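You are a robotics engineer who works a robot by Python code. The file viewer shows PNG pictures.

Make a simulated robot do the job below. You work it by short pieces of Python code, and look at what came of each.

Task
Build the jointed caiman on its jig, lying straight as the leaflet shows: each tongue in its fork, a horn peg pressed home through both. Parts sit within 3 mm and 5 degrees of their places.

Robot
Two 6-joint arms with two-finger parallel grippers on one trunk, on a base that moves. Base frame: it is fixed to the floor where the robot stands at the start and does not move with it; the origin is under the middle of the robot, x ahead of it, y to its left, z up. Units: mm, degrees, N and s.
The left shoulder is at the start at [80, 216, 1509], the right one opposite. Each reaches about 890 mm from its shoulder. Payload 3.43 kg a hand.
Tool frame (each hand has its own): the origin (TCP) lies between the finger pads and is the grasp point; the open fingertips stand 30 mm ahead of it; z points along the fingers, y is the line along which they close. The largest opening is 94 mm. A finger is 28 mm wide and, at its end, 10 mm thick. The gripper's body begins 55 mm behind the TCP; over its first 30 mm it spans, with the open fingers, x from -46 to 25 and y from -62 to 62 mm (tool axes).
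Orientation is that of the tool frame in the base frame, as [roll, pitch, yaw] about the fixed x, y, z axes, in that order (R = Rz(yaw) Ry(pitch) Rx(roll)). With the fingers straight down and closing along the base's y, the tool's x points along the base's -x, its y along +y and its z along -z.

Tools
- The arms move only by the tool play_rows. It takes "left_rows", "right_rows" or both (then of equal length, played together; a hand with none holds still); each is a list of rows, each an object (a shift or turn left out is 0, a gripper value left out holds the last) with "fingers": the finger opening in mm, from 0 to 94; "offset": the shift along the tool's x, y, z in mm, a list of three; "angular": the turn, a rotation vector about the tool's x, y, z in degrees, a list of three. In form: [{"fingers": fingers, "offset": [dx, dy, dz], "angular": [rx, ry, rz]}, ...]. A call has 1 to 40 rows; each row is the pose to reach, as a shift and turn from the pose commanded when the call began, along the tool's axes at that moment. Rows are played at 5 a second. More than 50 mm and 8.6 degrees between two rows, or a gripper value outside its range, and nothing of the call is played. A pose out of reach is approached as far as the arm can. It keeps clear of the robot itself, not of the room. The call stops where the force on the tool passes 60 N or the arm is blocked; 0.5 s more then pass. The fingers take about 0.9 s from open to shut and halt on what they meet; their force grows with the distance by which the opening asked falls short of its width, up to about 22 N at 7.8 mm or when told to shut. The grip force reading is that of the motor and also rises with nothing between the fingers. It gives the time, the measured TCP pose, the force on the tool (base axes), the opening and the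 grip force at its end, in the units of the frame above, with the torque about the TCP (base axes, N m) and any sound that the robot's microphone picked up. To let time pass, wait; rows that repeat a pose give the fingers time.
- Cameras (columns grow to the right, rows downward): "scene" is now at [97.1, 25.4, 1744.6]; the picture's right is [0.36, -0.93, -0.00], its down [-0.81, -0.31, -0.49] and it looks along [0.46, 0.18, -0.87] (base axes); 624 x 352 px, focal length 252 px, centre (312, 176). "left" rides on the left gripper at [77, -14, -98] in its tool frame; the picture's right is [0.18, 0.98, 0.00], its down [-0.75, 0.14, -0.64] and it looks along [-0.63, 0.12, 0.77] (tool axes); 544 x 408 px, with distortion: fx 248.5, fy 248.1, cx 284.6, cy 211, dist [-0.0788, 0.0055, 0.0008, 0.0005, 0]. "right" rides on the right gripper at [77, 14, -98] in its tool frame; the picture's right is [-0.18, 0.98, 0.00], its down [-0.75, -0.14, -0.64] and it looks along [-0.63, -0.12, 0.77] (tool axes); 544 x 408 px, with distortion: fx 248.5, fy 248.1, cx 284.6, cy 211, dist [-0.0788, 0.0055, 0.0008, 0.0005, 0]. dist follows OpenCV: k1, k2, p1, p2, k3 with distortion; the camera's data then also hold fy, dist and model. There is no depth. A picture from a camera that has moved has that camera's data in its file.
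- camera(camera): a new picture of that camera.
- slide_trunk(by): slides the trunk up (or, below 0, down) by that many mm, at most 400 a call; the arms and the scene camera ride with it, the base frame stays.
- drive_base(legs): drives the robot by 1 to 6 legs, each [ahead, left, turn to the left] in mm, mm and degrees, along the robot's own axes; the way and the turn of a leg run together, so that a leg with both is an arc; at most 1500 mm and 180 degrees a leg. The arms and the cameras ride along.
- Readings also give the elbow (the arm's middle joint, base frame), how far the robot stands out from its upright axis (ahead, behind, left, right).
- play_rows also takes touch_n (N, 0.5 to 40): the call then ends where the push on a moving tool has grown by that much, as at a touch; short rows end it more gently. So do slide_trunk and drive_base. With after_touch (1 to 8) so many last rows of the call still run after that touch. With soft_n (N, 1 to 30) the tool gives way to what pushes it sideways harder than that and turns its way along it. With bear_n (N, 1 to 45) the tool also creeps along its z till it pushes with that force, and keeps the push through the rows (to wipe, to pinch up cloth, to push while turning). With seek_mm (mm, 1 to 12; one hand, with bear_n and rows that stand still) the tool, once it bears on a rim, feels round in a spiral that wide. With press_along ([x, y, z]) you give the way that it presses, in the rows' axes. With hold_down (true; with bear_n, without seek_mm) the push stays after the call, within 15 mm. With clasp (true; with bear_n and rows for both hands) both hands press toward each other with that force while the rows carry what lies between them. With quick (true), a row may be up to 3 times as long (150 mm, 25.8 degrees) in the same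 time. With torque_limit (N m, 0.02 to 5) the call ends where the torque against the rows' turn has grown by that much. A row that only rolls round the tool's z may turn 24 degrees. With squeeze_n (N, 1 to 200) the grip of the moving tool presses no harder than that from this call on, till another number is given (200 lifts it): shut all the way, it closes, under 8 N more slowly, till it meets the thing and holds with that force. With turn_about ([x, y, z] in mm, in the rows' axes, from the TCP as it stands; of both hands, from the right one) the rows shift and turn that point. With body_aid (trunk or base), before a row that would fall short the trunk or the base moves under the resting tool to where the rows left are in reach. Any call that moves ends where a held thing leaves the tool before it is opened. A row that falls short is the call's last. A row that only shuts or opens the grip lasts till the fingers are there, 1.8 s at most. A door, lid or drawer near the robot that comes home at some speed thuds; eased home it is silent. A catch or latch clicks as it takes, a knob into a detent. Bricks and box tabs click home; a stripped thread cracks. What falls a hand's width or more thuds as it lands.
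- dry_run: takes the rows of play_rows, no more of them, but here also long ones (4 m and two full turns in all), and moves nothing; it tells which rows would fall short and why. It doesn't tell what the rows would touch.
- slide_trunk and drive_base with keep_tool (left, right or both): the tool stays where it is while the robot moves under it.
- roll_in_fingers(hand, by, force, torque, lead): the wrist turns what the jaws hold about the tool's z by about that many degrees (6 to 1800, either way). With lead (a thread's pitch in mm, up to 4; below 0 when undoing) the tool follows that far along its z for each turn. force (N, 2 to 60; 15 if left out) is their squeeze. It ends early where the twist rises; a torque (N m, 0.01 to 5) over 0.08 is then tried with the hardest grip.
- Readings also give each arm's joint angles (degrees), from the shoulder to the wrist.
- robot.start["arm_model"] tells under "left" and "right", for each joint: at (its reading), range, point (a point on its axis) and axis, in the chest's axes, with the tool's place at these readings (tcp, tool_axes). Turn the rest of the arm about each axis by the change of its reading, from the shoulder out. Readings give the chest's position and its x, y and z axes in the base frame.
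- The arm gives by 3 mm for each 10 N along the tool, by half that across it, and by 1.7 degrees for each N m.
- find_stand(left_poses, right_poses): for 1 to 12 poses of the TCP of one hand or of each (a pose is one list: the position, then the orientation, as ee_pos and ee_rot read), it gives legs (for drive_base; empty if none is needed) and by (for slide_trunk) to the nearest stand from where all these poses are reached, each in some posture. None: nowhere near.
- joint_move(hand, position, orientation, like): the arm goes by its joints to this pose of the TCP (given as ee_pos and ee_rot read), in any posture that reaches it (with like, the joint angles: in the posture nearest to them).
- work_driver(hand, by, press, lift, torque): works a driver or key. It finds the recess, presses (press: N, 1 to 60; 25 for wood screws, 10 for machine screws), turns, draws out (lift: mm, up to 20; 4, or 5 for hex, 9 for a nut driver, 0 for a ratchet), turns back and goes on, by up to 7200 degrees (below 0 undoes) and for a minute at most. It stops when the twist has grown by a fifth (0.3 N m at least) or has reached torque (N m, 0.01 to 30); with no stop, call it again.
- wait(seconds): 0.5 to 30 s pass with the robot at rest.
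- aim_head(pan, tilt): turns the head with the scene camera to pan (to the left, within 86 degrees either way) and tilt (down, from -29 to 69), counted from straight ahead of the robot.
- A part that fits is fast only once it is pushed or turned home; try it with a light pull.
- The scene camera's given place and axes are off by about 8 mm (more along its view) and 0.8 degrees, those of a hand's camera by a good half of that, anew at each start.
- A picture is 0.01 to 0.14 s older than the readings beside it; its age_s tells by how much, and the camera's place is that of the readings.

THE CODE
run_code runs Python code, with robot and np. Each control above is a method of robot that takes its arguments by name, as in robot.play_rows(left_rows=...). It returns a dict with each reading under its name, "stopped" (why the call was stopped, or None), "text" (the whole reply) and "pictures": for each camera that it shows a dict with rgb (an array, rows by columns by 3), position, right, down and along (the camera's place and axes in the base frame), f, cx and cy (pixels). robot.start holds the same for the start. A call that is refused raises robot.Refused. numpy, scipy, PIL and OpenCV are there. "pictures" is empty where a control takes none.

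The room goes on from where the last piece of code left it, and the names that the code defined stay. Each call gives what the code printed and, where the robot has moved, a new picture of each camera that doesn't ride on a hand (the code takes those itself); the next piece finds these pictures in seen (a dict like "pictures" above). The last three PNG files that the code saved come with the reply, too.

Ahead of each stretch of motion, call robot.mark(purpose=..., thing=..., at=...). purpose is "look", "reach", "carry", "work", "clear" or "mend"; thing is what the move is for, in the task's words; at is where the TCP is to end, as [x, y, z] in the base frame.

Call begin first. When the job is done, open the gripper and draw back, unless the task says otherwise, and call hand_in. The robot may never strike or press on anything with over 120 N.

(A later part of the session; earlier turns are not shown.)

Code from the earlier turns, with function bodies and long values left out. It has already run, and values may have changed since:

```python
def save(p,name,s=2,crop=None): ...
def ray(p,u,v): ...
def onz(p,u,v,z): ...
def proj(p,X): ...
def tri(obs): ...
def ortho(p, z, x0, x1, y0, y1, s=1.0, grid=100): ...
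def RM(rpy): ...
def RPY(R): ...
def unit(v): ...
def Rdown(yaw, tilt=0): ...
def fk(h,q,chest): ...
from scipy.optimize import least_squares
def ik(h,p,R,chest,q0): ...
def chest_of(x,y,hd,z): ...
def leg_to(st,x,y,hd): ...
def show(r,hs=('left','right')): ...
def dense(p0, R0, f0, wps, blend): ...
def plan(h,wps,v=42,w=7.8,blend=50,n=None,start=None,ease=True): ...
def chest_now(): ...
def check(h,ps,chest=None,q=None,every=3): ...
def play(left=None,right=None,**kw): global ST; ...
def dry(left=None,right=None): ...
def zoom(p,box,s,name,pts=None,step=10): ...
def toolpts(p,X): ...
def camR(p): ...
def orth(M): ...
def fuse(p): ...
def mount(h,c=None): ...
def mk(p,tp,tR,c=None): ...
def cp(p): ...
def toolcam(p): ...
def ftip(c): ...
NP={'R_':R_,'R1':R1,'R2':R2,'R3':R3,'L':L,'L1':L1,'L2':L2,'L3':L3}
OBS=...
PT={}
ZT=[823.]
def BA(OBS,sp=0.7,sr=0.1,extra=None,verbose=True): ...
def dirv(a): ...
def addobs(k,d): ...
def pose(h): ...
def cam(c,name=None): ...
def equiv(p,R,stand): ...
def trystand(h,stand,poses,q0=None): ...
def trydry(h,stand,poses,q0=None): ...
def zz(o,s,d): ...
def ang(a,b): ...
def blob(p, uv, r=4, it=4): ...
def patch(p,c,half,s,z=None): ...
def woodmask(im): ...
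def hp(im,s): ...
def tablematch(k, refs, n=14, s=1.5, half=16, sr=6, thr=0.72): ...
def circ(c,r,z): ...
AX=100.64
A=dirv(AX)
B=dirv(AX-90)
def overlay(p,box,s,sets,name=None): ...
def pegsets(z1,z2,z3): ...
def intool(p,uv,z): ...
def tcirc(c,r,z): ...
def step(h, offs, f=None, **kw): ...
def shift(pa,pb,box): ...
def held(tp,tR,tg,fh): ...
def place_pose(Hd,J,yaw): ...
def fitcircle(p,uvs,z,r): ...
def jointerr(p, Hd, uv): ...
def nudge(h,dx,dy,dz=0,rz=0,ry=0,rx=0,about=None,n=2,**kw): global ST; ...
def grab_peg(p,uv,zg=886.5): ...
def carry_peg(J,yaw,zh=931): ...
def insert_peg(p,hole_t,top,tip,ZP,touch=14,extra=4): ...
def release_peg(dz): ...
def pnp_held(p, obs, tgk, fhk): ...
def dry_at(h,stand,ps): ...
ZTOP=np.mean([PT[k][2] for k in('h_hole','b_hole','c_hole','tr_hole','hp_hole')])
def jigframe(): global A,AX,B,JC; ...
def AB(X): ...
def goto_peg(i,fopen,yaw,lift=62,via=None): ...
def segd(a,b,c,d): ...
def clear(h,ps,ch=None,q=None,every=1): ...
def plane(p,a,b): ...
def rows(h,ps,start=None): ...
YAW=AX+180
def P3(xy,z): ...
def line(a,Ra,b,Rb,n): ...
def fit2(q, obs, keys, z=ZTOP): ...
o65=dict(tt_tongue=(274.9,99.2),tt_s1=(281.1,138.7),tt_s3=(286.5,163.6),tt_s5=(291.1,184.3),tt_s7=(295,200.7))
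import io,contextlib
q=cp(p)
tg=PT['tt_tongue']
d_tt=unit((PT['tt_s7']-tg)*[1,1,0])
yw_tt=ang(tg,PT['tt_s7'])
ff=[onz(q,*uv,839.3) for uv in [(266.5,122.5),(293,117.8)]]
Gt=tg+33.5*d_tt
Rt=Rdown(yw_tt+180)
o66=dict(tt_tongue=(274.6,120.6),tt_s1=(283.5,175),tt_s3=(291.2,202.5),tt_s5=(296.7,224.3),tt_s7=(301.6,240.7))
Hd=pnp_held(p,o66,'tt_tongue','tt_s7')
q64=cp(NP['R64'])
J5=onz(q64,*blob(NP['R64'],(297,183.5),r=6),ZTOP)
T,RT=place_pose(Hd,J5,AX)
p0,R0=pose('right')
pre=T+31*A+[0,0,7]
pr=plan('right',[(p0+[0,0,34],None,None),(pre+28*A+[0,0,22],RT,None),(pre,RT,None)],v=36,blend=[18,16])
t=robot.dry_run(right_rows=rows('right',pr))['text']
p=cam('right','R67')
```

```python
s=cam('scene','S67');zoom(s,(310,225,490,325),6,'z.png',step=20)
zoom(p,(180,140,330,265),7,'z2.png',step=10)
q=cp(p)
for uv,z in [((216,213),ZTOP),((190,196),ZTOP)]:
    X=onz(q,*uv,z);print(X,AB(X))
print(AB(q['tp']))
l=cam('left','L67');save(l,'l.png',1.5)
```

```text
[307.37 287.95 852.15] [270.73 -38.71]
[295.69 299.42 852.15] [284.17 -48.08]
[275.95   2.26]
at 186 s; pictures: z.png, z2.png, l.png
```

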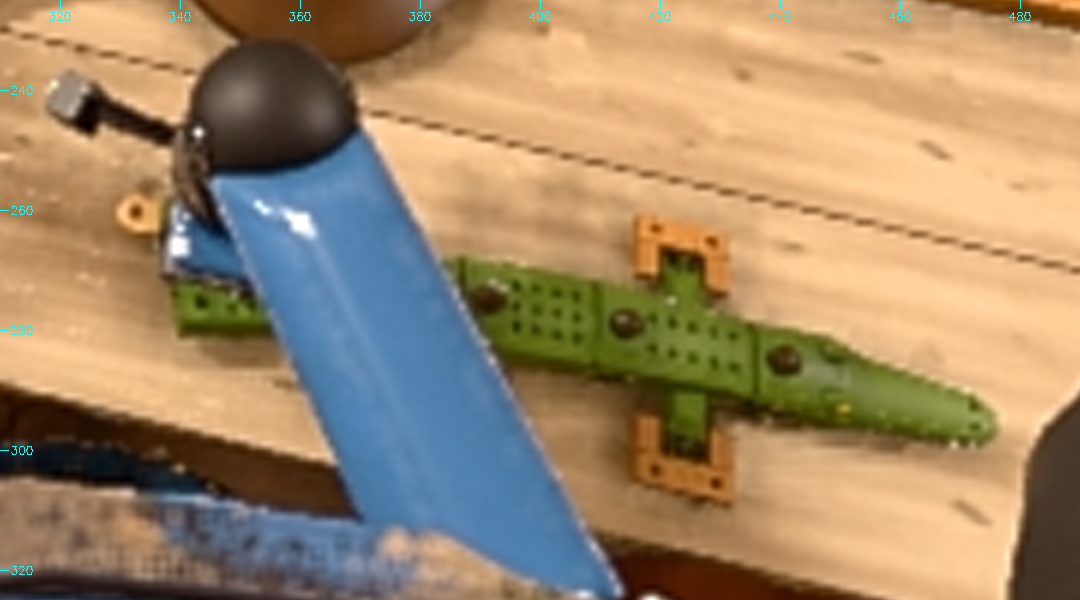

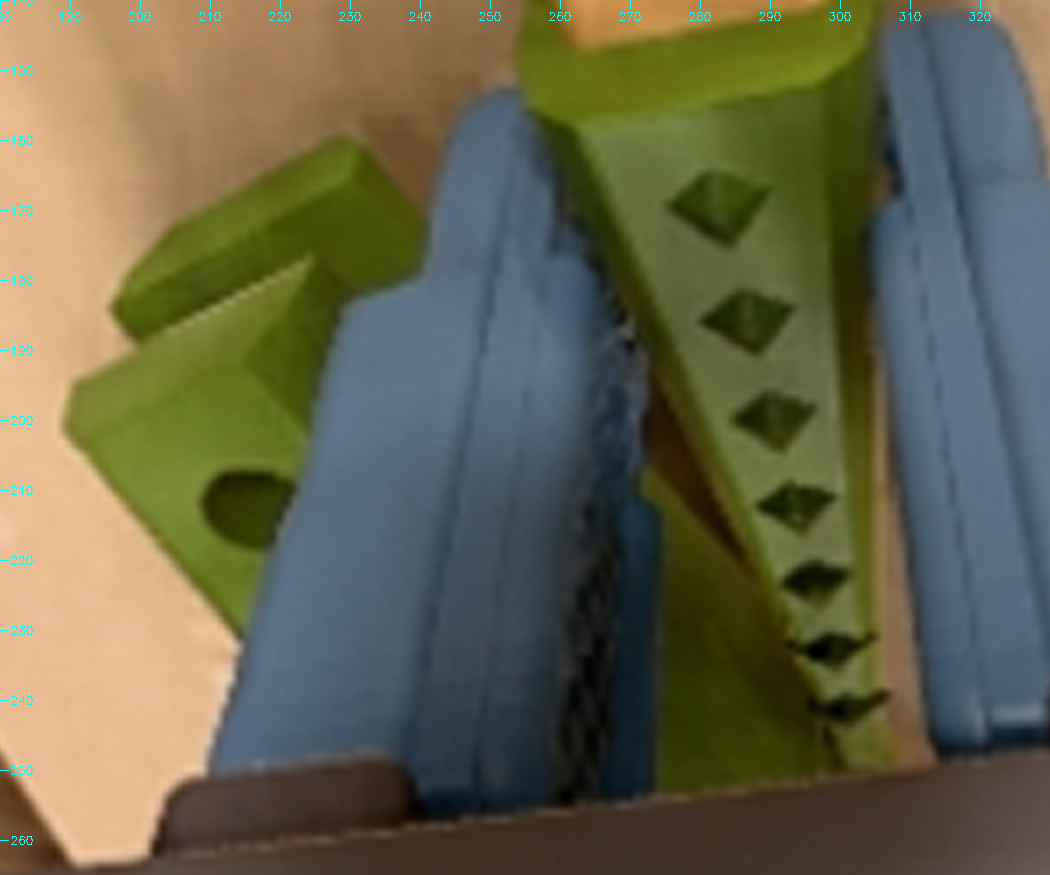

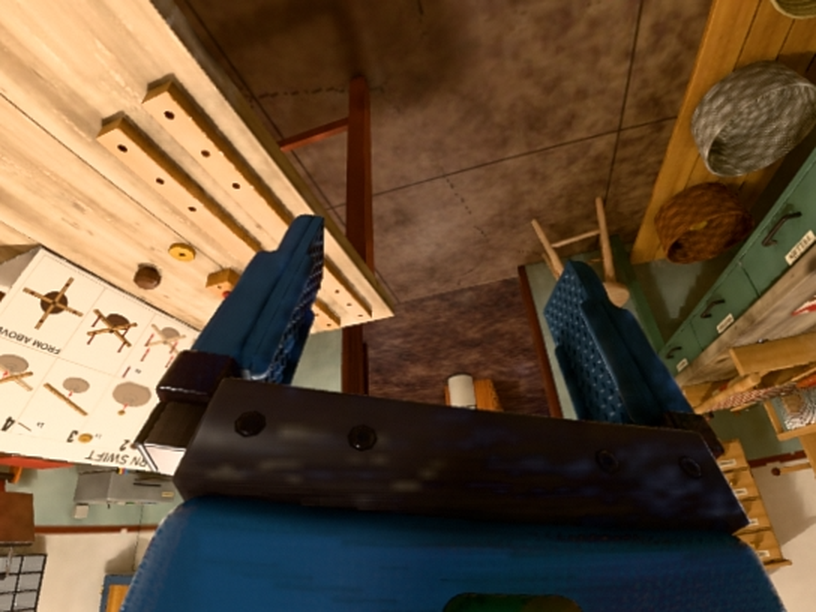

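```python
def pnp6(p,o,x0=None):
    # full pose of the held tail tip, in the tool frame; model in its own axes (x to the tongue, z up, origin at the tongue's hole)
    q=cp(p);X=np.array([TM[k] for k in o]);U=np.array(list(o.values()))
    def tf(x,X): return X@(np.diag([1,-1,-1.])@RM([0,x[3],x[4]])).T+x[:3]
    s=least_squares(lambda x:(proj(q,q['tp']+tf(x,X)@q['tR'].T)-U).ravel(),[35,0,13,0,0.])
    print('hole in tool',s.x[:3].round(2),'pitch %.1f yaw %.1f'%tuple(s.x[3:]),'res %.2f'%np.abs(s.fun).max())
    return s.x,lambda X:tf(s.x,np.array(X,float))
Rm=RM([0,0,yw_tt+180]);TM={k:Rm.T@(PT[k]-PT['tt_tongue']) for k in o66};print(TM)
q65=cp(NP['R65']);tipw=onz(q65,296.4,208,822.5);TM['tip']=Rm.T@(tipw-PT['tt_tongue']);print(TM['tip'])
x66,f66=pnp6(NP['R66'],o66)
o67=dict(tt_tongue=(273.6,114.5),tt_s1=(282.7,169.4),tt_s3=(290.6,199.5),tt_s5=(296.4,222.7),tt_s7=(301,240.8))
x67,f67=pnp6(p,o67)
X=q['tp']+q['tR']@f67(TM['tip']);print(X,AB(X))
```

```text
{'tt_tongue': array([0., 0., 0.]), 'tt_s1': array([-22.6 ,   0.07,   9.74]), 'tt_s3': array([-44.66,   0.11,   3.39]), 'tt_s5': array([-66.65,   0.14,  -2.5 ]), 'tt_s7': array([-88.39,  -0.  ,  -9.33])}
[-103.18    0.6   -16.74]
hole in tool [35.49 -0.1  12.86] pitch -0.0 yaw 0.4 res 0.36
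hole in tool [37.89 -0.02 14.04] pitch 2.0 yaw 0.3 res 0.45
[358.1  236.2  829.85] [210.51   1.58]
at 186 s; pictures: none, as the robot has not moved
```

```python
p0,R0=pose('right')
RT=Rdown(AX+180)
SD=JC+354*A;SD[2]=853.2
b1=p0+44*A+[0,0,3]
b2=p0+62*A+[0,0,42]
w=[(b1,R0,None),(b2,Rdown(108),None),(b2+8*A,Rdown(194),None),(SD+[0,0,40],Rdown(272),None),(SD+[0,0,9],RT,None)]
pr=plan('right',w,v=22,blend=[12,10,4,10])
for i,(P_,R_,f) in enumerate(pr):
    if i%2==0 or i==len(pr)-1: print(i,AB(P_).round(),round(P_[2]),'yaw',round(RPY(R_)[2]),'point',AB(P_+R_@f67(TM['tip'])).round(),round((P_+R_@f67(TM['tip']))[2]),'tongue',AB(P_+R_@f67([9,0,0])).round())
clear('right',pr,every=6);print(len(pr));dry(right=pr)
```

```text
0 [281.   2.] 858 yaw 100 point [216.   2.] 830 tongue [329.   3.]
2 [318.   2.] 863 yaw 100 point [252.   2.] 835 tongue [365.   3.]
4 [338.   2.] 898 yaw 109 point [273.  12.] 871 tongue [384.  -5.]
6 [339.   2.] 899 yaw 124 point [279.  29.] 872 tongue [382. -17.]
8 [341.   2.] 900 yaw 139 point [289.  43.] 873 tongue [377. -27.]
10 [342.   2.] 900 yaw 154 point [303.  55.] 873 tongue [370. -36.]
12 [344.   2.] 900 yaw 169 point [320.  64.] 873 tongue [360. -42.]
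14 [345.   2.] 899 yaw -175 point [338.  68.] 872 tongue [350. -44.]
16 [346.   2.] 899 yaw -161 point [356.  67.] 872 tongue [339. -44.]
18 [348.   2.] 898 yaw -145 point [375.  62.] 871 tongue [329. -41.]
20 [350.   1.] 897 yaw -130 point [391.  52.] 870 tongue [320. -35.]
22 [351.   1.] 895 yaw -115 point [405.  39.] 868 tongue [313. -26.]
24 [352.   0.] 893 yaw -100 point [414.  24.] 866 tongue [308. -16.]
26 [354.   0.] 883 yaw -85 point [419.   7.] 856 tongue [307.  -5.]
28 [354.   0.] 862 yaw -79 point [420.   0.] 835 tongue [307.   0.]
0 [346. 306. 858.] q [-17. -20.   0. 101.   1. -80. 124.] err 0.0 elbow [ 125.   89. 1150.] leaflet 218/153/149 spindle 169
6 [335. 363. 899.] q [-28. -15.   0. 104.   0. -89. 111.] err 0.0 elbow [ 154.  102. 1144.] leaflet 202/99/113 spindle 189
12 [334. 367. 900.] q [-28. -14.   0. 104.   0. -90.  66.] err 0.0 elbow [ 156.  104. 1144.] leaflet 201/109/111 spindle 191
18 [333. 371. 898.] q [-29. -14.   0. 103.   0. -89.  22.] err 0.0 elbow [ 159.  106. 1143.] leaflet 199/146/108 spindle 194
24 [331. 375. 893.] q [-30. -14.   0. 102.   0. -89. -22.] err 0.0 elbow [ 161.  108. 1143.] leaflet 196/121/104 spindle 197
28 [330. 377. 862.] q [-30. -13.   0.  96.   0. -83. -43.] err 0.0 elbow [ 164.  114. 1142.] leaflet 182/93/93 spindle 198
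29
DRY: every row is in reach
at 186 s; pictures: scene
```

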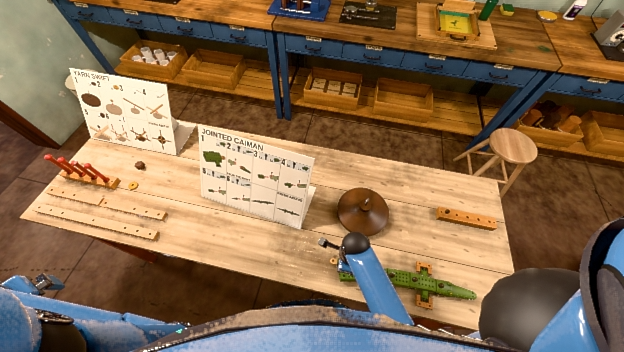

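```python
robot.mark(purpose="mend",thing="tail tip",at=list(SD))
play(right=pr)
p=cam('right','R68');save(p,'r.png',2);print(fuse(p)[0],AB(fuse(p)[0]))
s=cam('scene','S68');zoom(s,(310,225,490,325),6,'z.png',step=20)
```

```text
t 192.5 stopped: None base [17.6, 305.0, 27.4] chest z 1504.5
right [328.0, 376.2, 860.5] [179.6, -0.8, -79.1] F [0.7, 0.6, 0.4] T [-0.01, 0.0, 0.0] open 22.5 grip 10.9 q [-30.8, -12.1, 0.0, 95.0, -0.2, -83.7, -42.6] elbow [163.5, 115.9, 1140.3]
>> right joints allow a turn about the tool's z of: [210.0, -130.0]
[328.55 375.97 860.91] [353.33  -1.65]
at 193 s; pictures: scene, r.png, z.png
```

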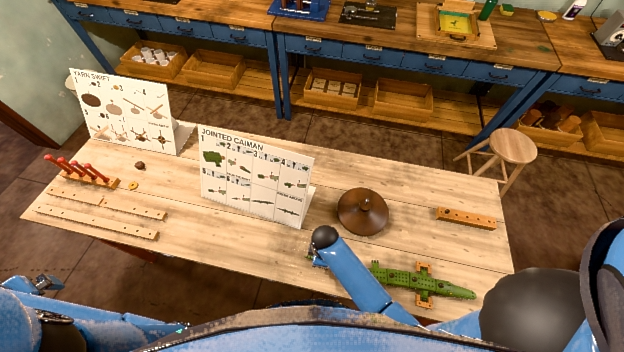

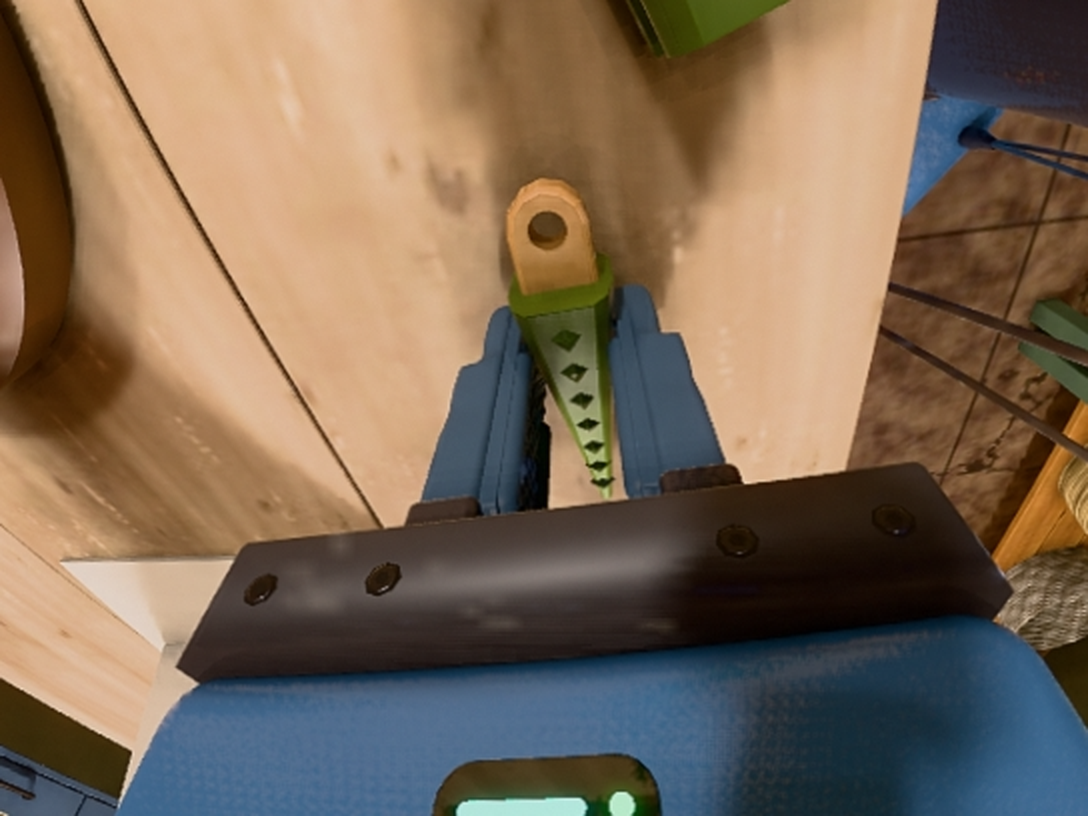

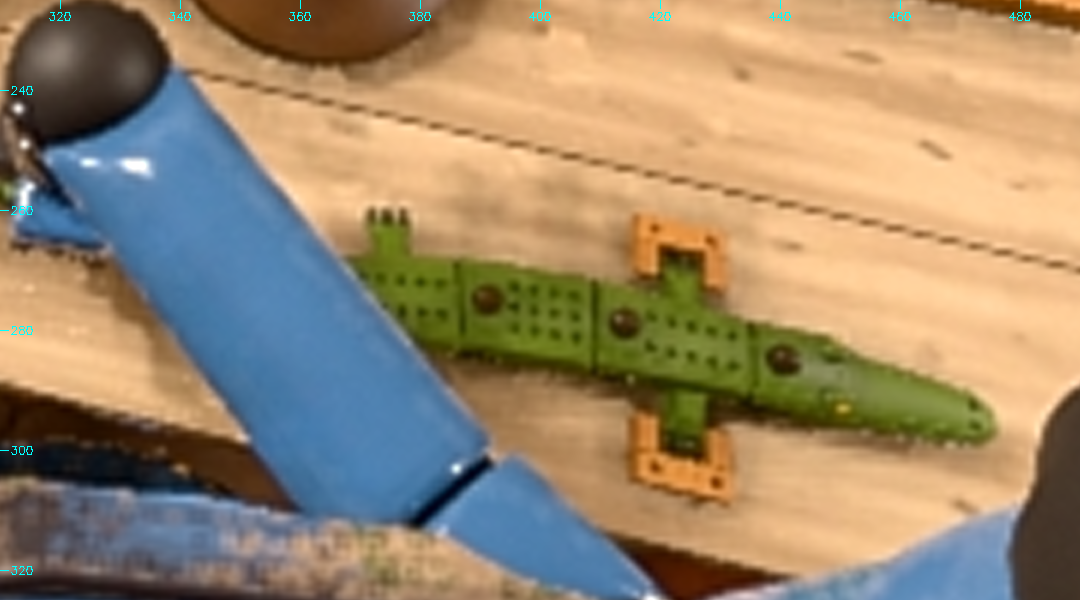

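```python
p0,R0=pose('right')
SD=JC+354*A;SD[2]=853.0
robot.mark(purpose="mend",thing="tail tip",at=list(SD))
play(right=plan('right',[(SD,RT,None)],v=3,ease=False),touch_n=4)
p=cam('right','R69');print(fuse(p)[0])
p0,R0=pose('right')
H=JC+215*A-12*B;H[2]=935
pr=[(p0,R0,38)]+plan('right',[(p0+[0,0,52],None,40),(H,Rdown(YAW),56)],v=34,blend=22)
for P_,R_,f in pr: print(AB(P_).round(),round(P_[2]),end=' | ')
dry(right=pr)
robot.mark(purpose="mend",thing="tail root",at=list(H))
play(right=pr)
p=cam('right','R70');save(p,'r.png',2);print(fuse(p)[0],AB(fuse(p)[0]))
```

```text
t 193.6 stopped: None base [17.5, 305.0, 27.4] chest z 1504.5
right [328.7, 375.5, 853.8] [-179.7, 0.3, -79.2] F [-0.3, -0.6, 1.4] T [-0.05, -0.03, 0.0] open 22.5 grip 11.5 q [-30.3, -12.5, 0.0, 94.1, 0.0, -81.1, -43.0] elbow [163.1, 112.1, 1140.7]
>> right joints allow a turn about the tool's z of: [210.0, -130.0]
[329.6  375.8  854.03]
[353.  -1.] 854 | [353.  -1.] 862 | [353.  -1.] 885 | [336.  -2.] 909 | [306.  -5.] 916 | [276.  -7.] 922 | [245. -10.] 929 | [223. -11.] 933 | [215. -12.] 935 | DRY: every row is in reach
t 196.5 stopped: None base [17.5, 305.0, 27.4] chest z 1504.5
right [343.2, 239.5, 934.4] [-180.0, 0.0, -79.2] F [-0.1, 0.0, 0.2] T [-0.01, 0.0, 0.0] open 55.5 grip 0.0 q [-2.8, -28.2, 0.0, 119.9, 0.0, -91.8, -70.8] elbow [67.1, 80.3, 1166.2]
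>> right joints allow a turn about the tool's z of: [240.0, -100.0]
[343.22 239.49 934.78] [216.49 -12.43]
at 197 s; pictures: scene, r.png
```

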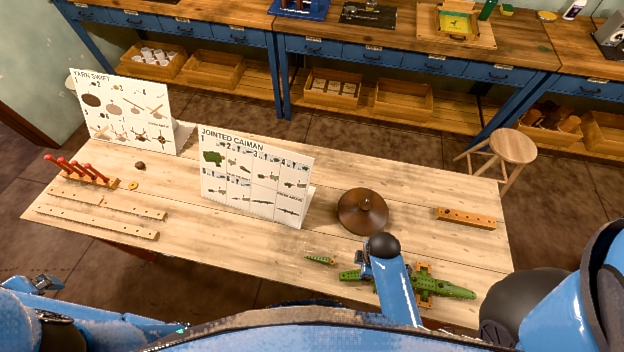

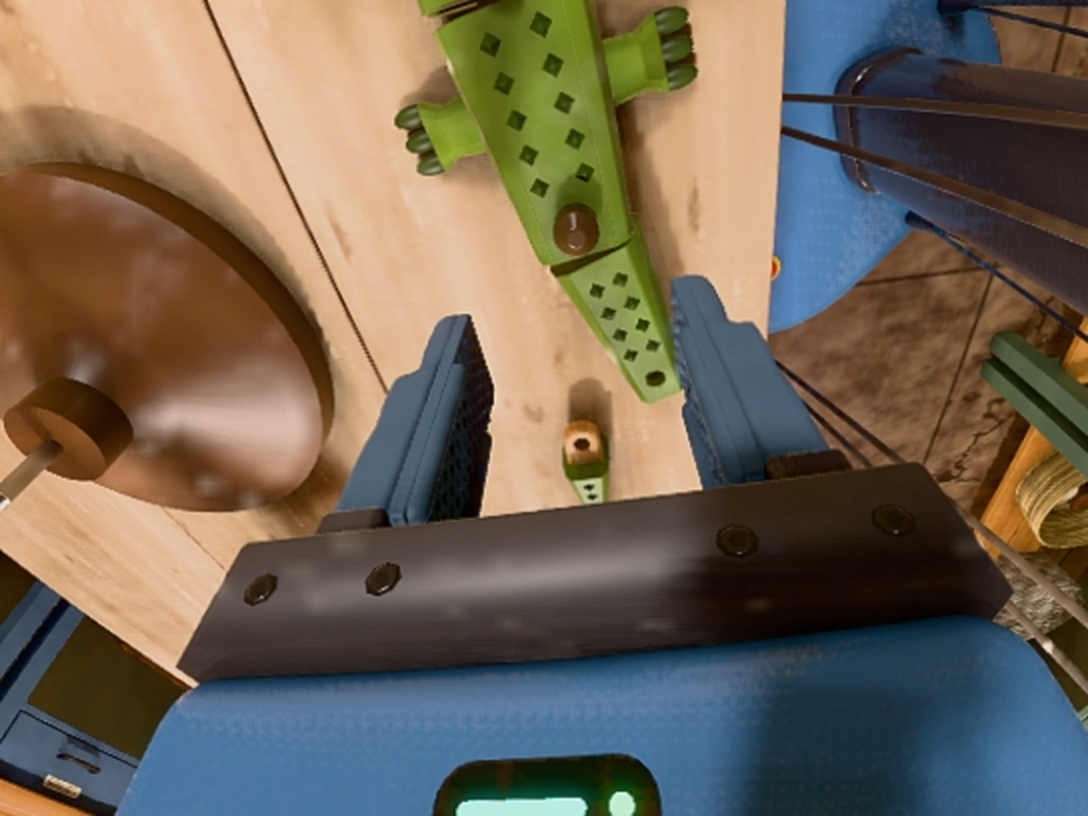

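```python
q=cp(p)
obs={k:blob(p,uv,r=r_) for k,(uv,r_) in dict(tr_hole=((327.3,188.7),6),tr_s1=((298.7,145.3),5),tr_s2=((310.3,139.7),5),tr_s3=((315.3,178),4),tr_s4=((326,173),4)).items()}
tg,fh=fit2(q,obs,['tr_tongue','tr_hole']);print('tail root',AB(tg),AB(fh),ang(tg,fh)-AX)
oh={k:blob(p,uv,r=7) for k,uv in dict(hp_l1=(245.3,21.5),hp_r1=(270.3,12),hp_l3=(257.8,59.8),hp_r3=(282,51),hp_l5=(269.3,93.8)).items()}
for sw in (0,1):
    o={ (k.replace('_l','_x').replace('_r','_l').replace('_x','_r') if sw else k):v for k,v in oh.items()}
    a,b=fit2(q,o,['hp_tongue','hp_hole']);print('hips',AB(a),AB(b),ang(a,b)-AX)
print('peg4 top',AB(onz(q,288.5,117.5,866)))
print(AB(PT['J2']),AB(PT['c_hole']),AB(PT['J3']),AB(PT['J1']))
s=cam('scene','S70');zoom(s,(295,225,490,325),6,'z.png',step=20)
zoom(p,(260,85,350,210),7,'z2.png',step=10)
```

```text
res [[-0.03, -0.03], [0.11, -0.38], [0.26, -0.39], [-0.21, 0.36], [-0.13, 0.43]]
tail root [199.29 -16.02] [272.02 -38.98] 17.52601703015449
res [[0.12, -0.14], [0.02, 0.01], [0.0, 0.05], [-0.16, 0.06], [0.01, 0.02]]
hips [115.99  -4.24] [200.17 -15.75] 7.784769497575994
res [[-18.92, -2.58], [11.86, 1.57], [-10.92, -1.27], [20.38, 2.66], [-2.4, -0.39]]
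hips [116.75 -17.44] [199.05   3.68] -14.392944158957263
peg4 top [199.56 -16.34]
[42.85 -0.05] [43.05  0.06] [117.16   0.15] [-41.74   0.05]
at 197 s; pictures: z.png, z2.png
```

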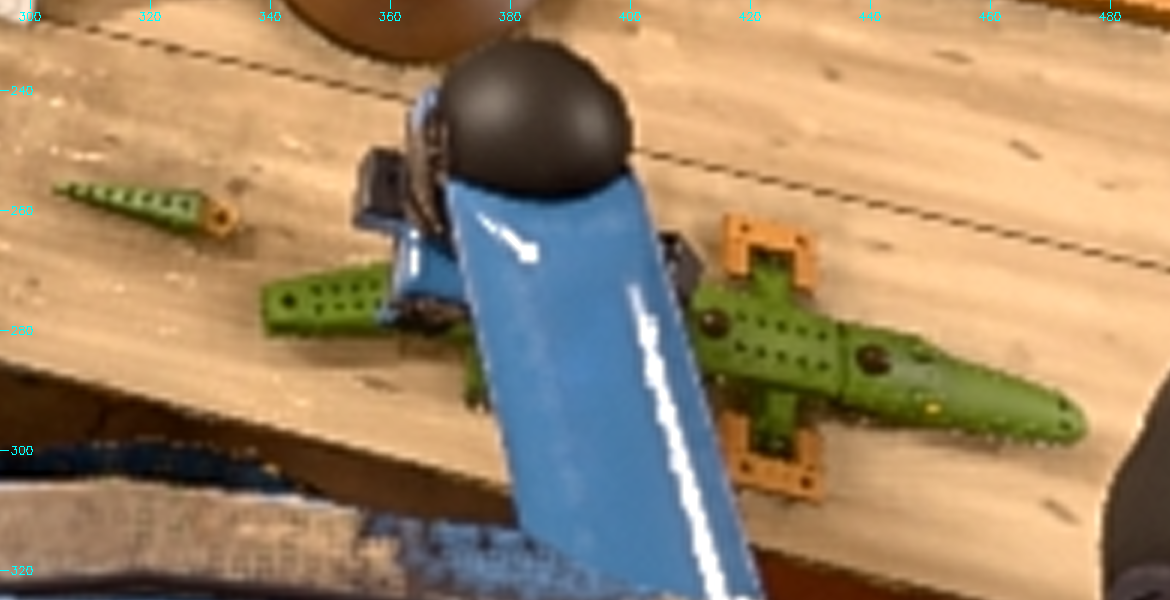

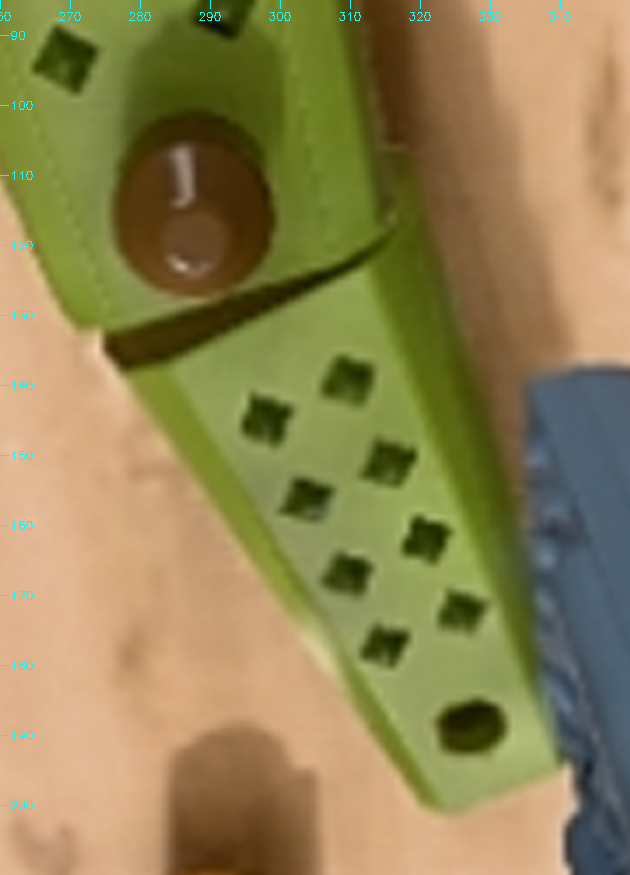

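```python
yw=ang(tg,fh);d=unit((fh-tg)*[1,1,0])
G=tg+47*d;G[2]=854.8;Rg=Rdown(yw+180)
pr=plan('right',[(G+[0,0,46],Rg,50),(G,Rg,50)],v=22,blend=18)
dry(right=pr);print(G,AB(G),RPY(Rg),len(pr))
robot.mark(purpose="mend",thing="tail root",at=list(G))
play(right=pr+[(G,Rg,0)],squeeze_n=13)
p=cam('right','R71');save(p,'r.png',2);print(fuse(p)[0],AB(fuse(p)[0]))
```

```text
DRY: every row is in reach
[320.69 263.36 854.8 ] [244.11 -30.17] [180.     0.   -61.83] 7
t 200.0 stopped: None base [17.6, 305.0, 27.4] chest z 1504.5
right [319.9, 262.7, 854.5] [180.0, -0.4, -61.9] F [0.3, -1.0, -0.7] T [0.0, 0.0, 0.0] open 35.8 grip 11.5 q [-13.5, -26.1, 0.0, 104.0, -0.4, -78.1, -77.1] elbow [90.7, 65.6, 1161.2]
>> right joints allow a turn about the tool's z of: [250.0, -90.0]
[320.51 262.95 854.44] [243.74 -30.41]
at 200 s; pictures: scene, r.png
```

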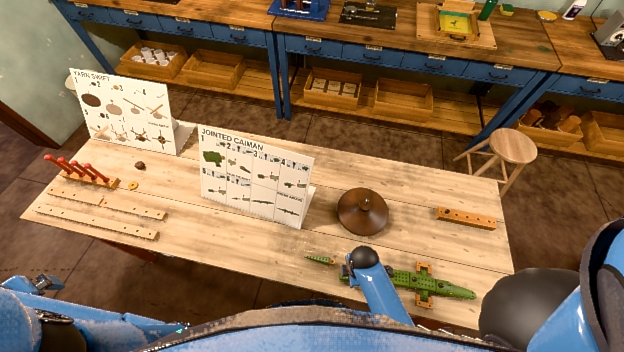

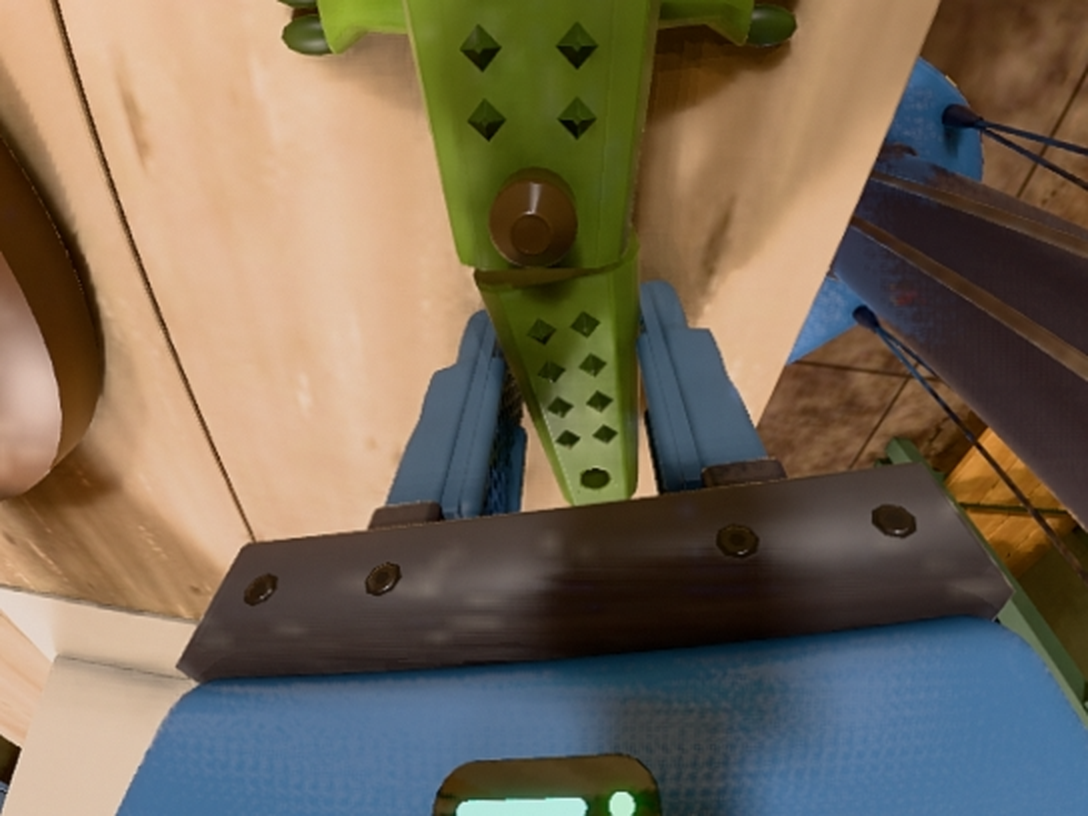

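```python
q=cp(p)
def trobs(p): return {k:blob(p,uv,r=r_) for k,(uv,r_) in dict(tr_hole=((297.3,239),8),tr_s1=((271,165.3),7),tr_s2=((292.5,162),7),tr_s3=((284,219.3),6),tr_s4=((302,217),6)).items()}
tg,fh=fit2(q,trobs(p),['tr_tongue','tr_hole']);print('tail root',AB(tg),AB(fh),ang(tg,fh)-AX)
tp,tR=pose('right');th0=ang(tg,fh)-AX
def chainpose(a,b,th):
    Rk=RM([0,0,th-th0]);P_=JC+a*A+b*B+Rk@(tp-tg);P_[2]=tp[2]+0.2;return (P_,Rk@tR,0)
a0,b0=AB(tg)
keys=np.array([[a0,b0,th0],[a0+1.0,b0+1.5,th0-2],[201.2,-11,11.5],[202.0,-7,7],[202.4,-3,2.5],[202.6,1,-1],[202.6,4,-2],[202.6,5,-2],[202.6,4,-1.6],[202.5,2,-0.8],[202.4,0.5,-0.2],[202.4,0,0]])
ps=[chainpose(*k) for k in keys[1:]]
for P_,R_,f in ps: print(AB(P_).round(1),round(RPY(R_)[2],1),end=' | ')
robot.mark(purpose="mend",thing="tail root",at=list(ps[-1][0]))
play(right=ps,touch_n=12)
p=cam('right','R72');save(p,'r.png',2);print(fuse(p)[0],AB(fuse(p)[0]))
```

```text
res [[-0.07, -0.09], [0.31, -0.62], [0.16, -0.29], [-0.36, 0.52], [-0.03, 0.47]]
tail root [199.58 -16.34] [272.28 -39.38] 17.585262965245434
[245.2 -27.4] -63.9 | [246.6 -20.3] -68.0 | [248.  -12.7] -72.5 | [248.7  -5.1] -77.0 | [249.    1.7] -80.5 | [248.9   5.5] -81.5 | [248.9   6.5] -81.5 | [248.9   5.2] -81.1 | [248.9   2.6] -80.3 | [248.8   0.6] -79.7 | [248.8  -0.1] -79.5 | t 202.8 stopped: None base [17.5, 305.0, 27.4] chest z 1504.5
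right [350.9, 273.5, 855.6] [179.8, 0.0, -79.7] F [-0.1, -0.5, 0.2] T [0.03, 0.0, 0.02] open 35.8 grip 12.1 q [-9.6, -21.7, 0.0, 101.4, 0.2, -79.9, -63.3] elbow [108.9, 91.1, 1156.9]
>> right joints allow a turn about the tool's z of: [230.0, -110.0]
[350.98 273.1  855.55] [248.09   1.4 ]
at 203 s; pictures: scene, r.png
```

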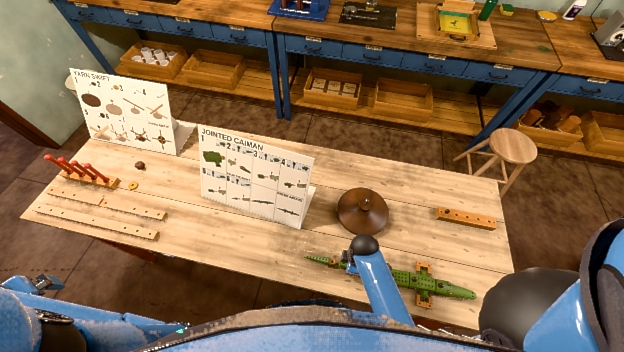

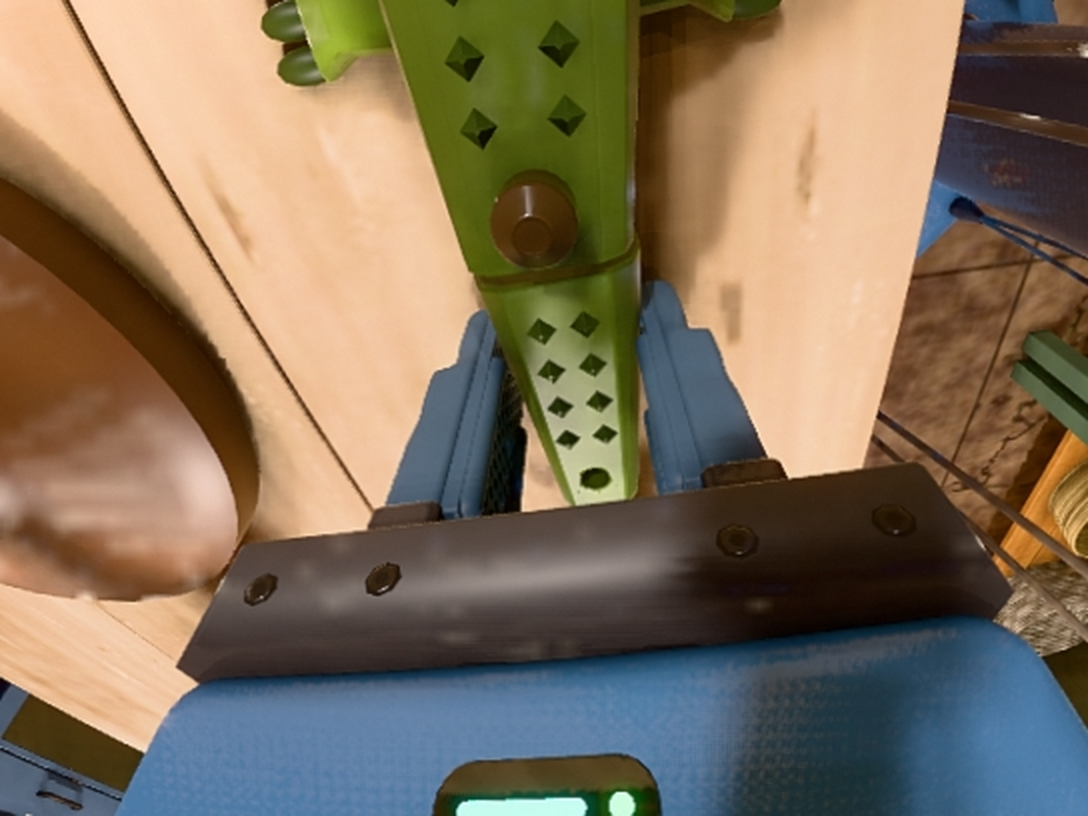

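```python
def hips_from(q,p,px,r=11):
    # px: left/right scutes of rows 4 and 5, then the peg's top
    S=[AB(onz(q,*blob(p,uv,r=r),ZTOP)) for uv in px];return np.array(S)
def refit(name,refs):
    with contextlib.redirect_stdout(io.StringIO()) as f: tablematch(name,refs,thr=0.75,n=12)
    print('matches',f.getvalue().count('ncc'))
refit('R72',['R64','R57','R53','R49']);refit('R70',['R64','R53','R44']);refit('R64',['R53','R49','R44']);refit('R57',['R53','R49','R44']);refit('R53',['R49','R44','R39'])
BA(OBS,verbose=False)
q=cp(p);print(AB(q['tp']),RPY(q['tR']))
tg,fh=fit2(q,trobs(p),['tr_tongue','tr_hole']);print('tail root',AB(tg),AB(fh),ang(tg,fh)-AX)
S=hips_from(q,p,[(232,29.5),(279,21.5),(239,64),(283,57.5)]);print(S)
v=(S[0]-S[1]+S[2]-S[3]);print('hips angle from cross rows',np.degrees(np.arctan2(v[0],v[1])))
print('peg top',AB(onz(q,266.5,119,866)))
p56=NP['R56'];S=hips_from(cp(p56),p56,[(228,28),(275,18),(237,62),(281,54)]);print(S);v=(S[0]-S[1]+S[2]-S[3]);print('R56',np.degrees(np.arctan2(v[0],v[1])))
s=cam('scene','S72');zoom(s,(295,225,490,325),6,'z.png',step=20)
zoom(p,(210,5,330,150),6,'z2.png',step=10)
```

```text
matches 5
matches 5
matches 3
matches 4
matches 5
[248.06   1.37] [179.71  -0.02 -79.75]
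res [[0.05, -0.35], [-0.22, -0.11], [0.23, -0.23], [-0.17, 0.37], [0.12, 0.32]]
tail root [202.04   1.13] [278.34   1.67] -0.40639315824437006
[[175.58   7.57]
 [176.64  -8.24]
 [186.55   8.14]
 [187.54  -7.52]]
hips angle from cross rows -3.722125851915385
peg top [203.31   1.4 ]
[[176.03   7.52]
 [176.03  -8.51]
 [186.86   7.64]
 [187.04  -8.35]]
R56 -0.33948468200590937
at 203 s; pictures: z.png, z2.png
```

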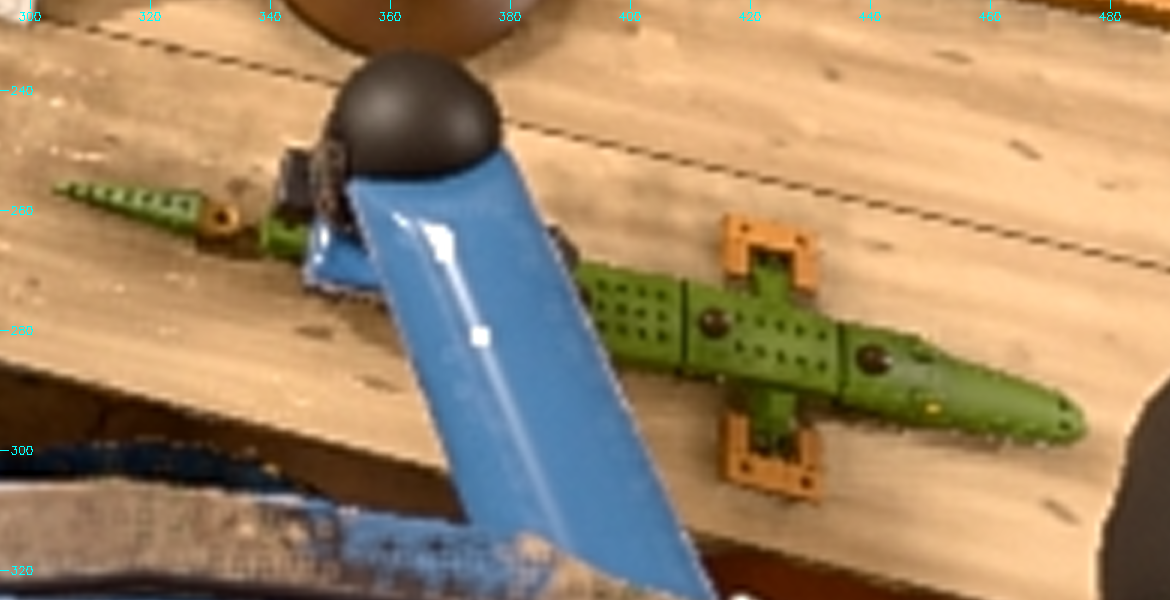

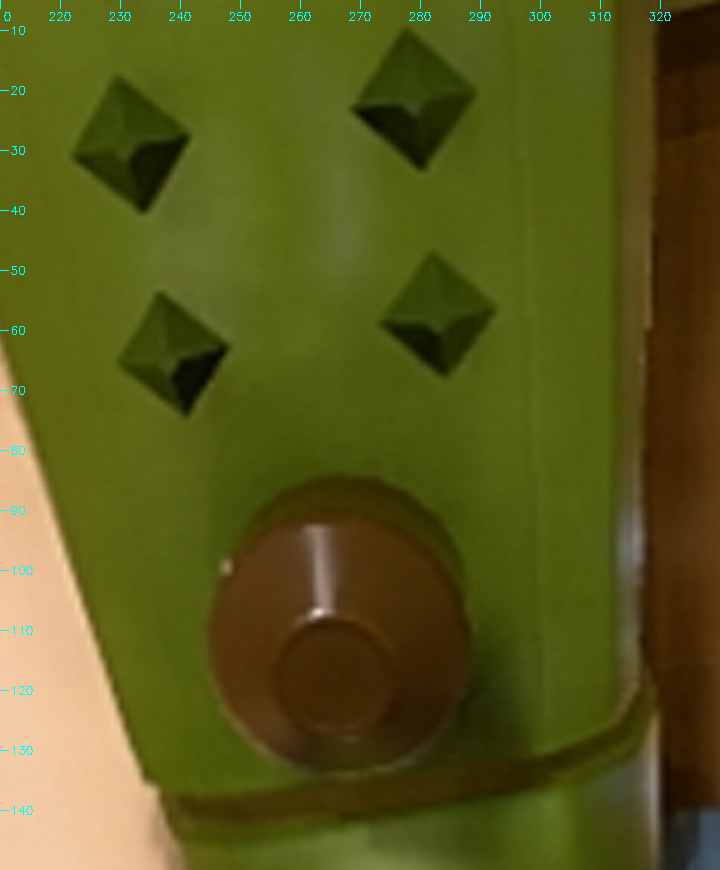

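```python
p0,R0=pose('right')
K=JC+118*A-2*B;K[2]=888.3
pr=[(p0,R0,48)]+plan('right',[(p0+[0,0,58],None,46),(K+[0,0,26],Rdown(YAW),34),(K+[0,0,16],Rdown(YAW),32)],v=34,blend=[18,8])
for P_,R_,f in pr: print(AB(P_).round(),round(P_[2]),round(f),end=' | ')
t=robot.dry_run(right_rows=rows('right',pr+[(K,Rdown(YAW),32)]))['text'];print(t);assert 'every row' in t
robot.mark(purpose="mend",thing="belly",at=list(K))
play(right=pr)
p=cam('right','R73');save(p,'r.png',2);print(fuse(p)[0],AB(fuse(p)[0]))
```

```text
[248.   1.] 855 48 | [248.   1.] 863 6 | [248.   1.] 887 25 | [236.   1.] 913 45 | [204.   0.] 913 42 | [173.  -1.] 914 39 | [141.  -1.] 914 36 | [119.  -2.] 912 34 | [118.  -2.] 904 32 | right hand would fall short: row 7, 8, 9, 10 (row 7: the arm would meet the robot's body; short by 8.0 mm and 0.0 degrees; no clear posture reaches the last pose from here; it does with the base -71.0 mm ahead and 71.0 to the left; it does with the tool turned by [-15.0, -3.0, 0.0] degrees about the base axes; with body_aid the robot looks for a place from which the rows are in reach)
Traceback (most recent call last):
  File "code138", line 5, in <module>
    t=robot.dry_run(right_rows=rows('right',pr+[(K,Rdown(YAW),32)]))['text'];print(t);assert 'every row' in t
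                                                                                             ^^^^^^^^^^^^^^^^
AssertionError
at 203 s; pictures: scene
```

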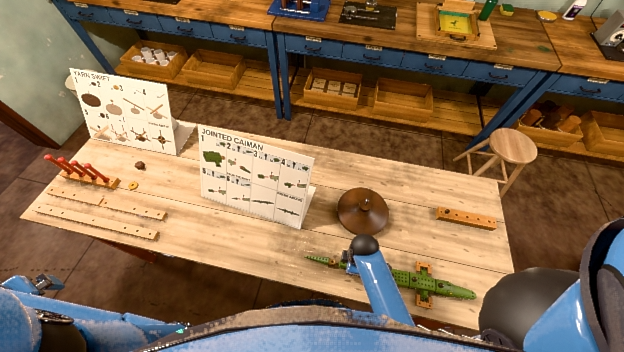

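```python
p=NP['R72'];q=cp(p)
tg,fh=fit2(q,trobs(p),['tr_tongue','tr_hole']);tp,tR=pose('right');th0=ang(tg,fh)-AX;a0,b0=AB(tg);print(a0,b0,th0,AB(tp))
def chainpose(a,b,th):
    Rk=RM([0,0,th-th0]);P_=JC+a*A+b*B+Rk@(tp-tg);P_[2]=tp[2]-0.2;return (P_,Rk@tR,0)
ps=[chainpose(a0+0.2*k,b0+(-0.1-b0)*k,th0+(9.9-th0)*k) for k in (0.15,0.42,0.65,0.8,0.92,1)]
for P_,R_,f in ps: print(AB(P_).round(1),round(RPY(R_)[2],1),end=' | ')
robot.mark(purpose="mend",thing="hips",at=list(ps[-1][0]))
play(right=ps,touch_n=10)
p=cam('right','R73');save(p,'r.png',2);print(fuse(p)[0],AB(fuse(p)[0]))
q=cp(p);S=hips_from(q,p,[(241,24),(288,23),(243,60),(288,59.5)]);print(S)
v=(S[0]-S[1]+S[2]-S[3]);print('hips angle from cross rows',np.degrees(np.arctan2(v[0],v[1])))
tg,fh=fit2(q,trobs(p),['tr_tongue','tr_hole']);print('tail root',AB(tg),AB(fh),ang(tg,fh)-AX)
zoom(p,(210,5,330,150),6,'z2.png',step=10)
s=cam('scene','S73');zoom(s,(295,225,490,325),6,'z.png',step=20)
```

```text
res [[0.05, -0.35], [-0.22, -0.11], [0.23, -0.23], [-0.17, 0.37], [0.12, 0.32]]
202.0362200248444 1.130983532674908 -0.40639315824437006 [248.06   1.37]
[248.1  -0.1] -78.2 | [248.   -2.6] -75.4 | [247.9  -4.8] -73.0 | [247.8  -6.2] -71.5 | [247.7  -7.3] -70.3 | [247.6  -8.1] -69.4 | t 204.3 stopped: None base [17.5, 305.0, 27.4] chest z 1504.5
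right [340.6, 270.3, 855.0] [179.7, 0.0, -69.3] F [0.1, 0.5, 0.8] T [0.04, 0.04, -0.05] open 35.8 grip 11.9 q [-10.7, -23.1, 0.0, 102.4, 0.1, -79.5, -72.6] elbow [105.1, 83.5, 1157.8]
>> right joints allow a turn about the tool's z of: [240.0, -100.0]
[340.66 270.1  855.51] [247.05  -9.3 ]
[[175.31   6.32]
 [175.16  -9.67]
 [186.39   6.27]
 [186.26  -9.65]]
hips angle from cross rows 0.5135283638261274
res [[0.1, -0.46], [-0.17, -0.23], [0.19, 0.06], [-0.23, 0.36], [0.11, 0.27]]
tail root [202.25  -1.09] [277.36 -14.57] 10.176206100761235
at 204 s; pictures: scene, r.png, z2.png, z.png
```

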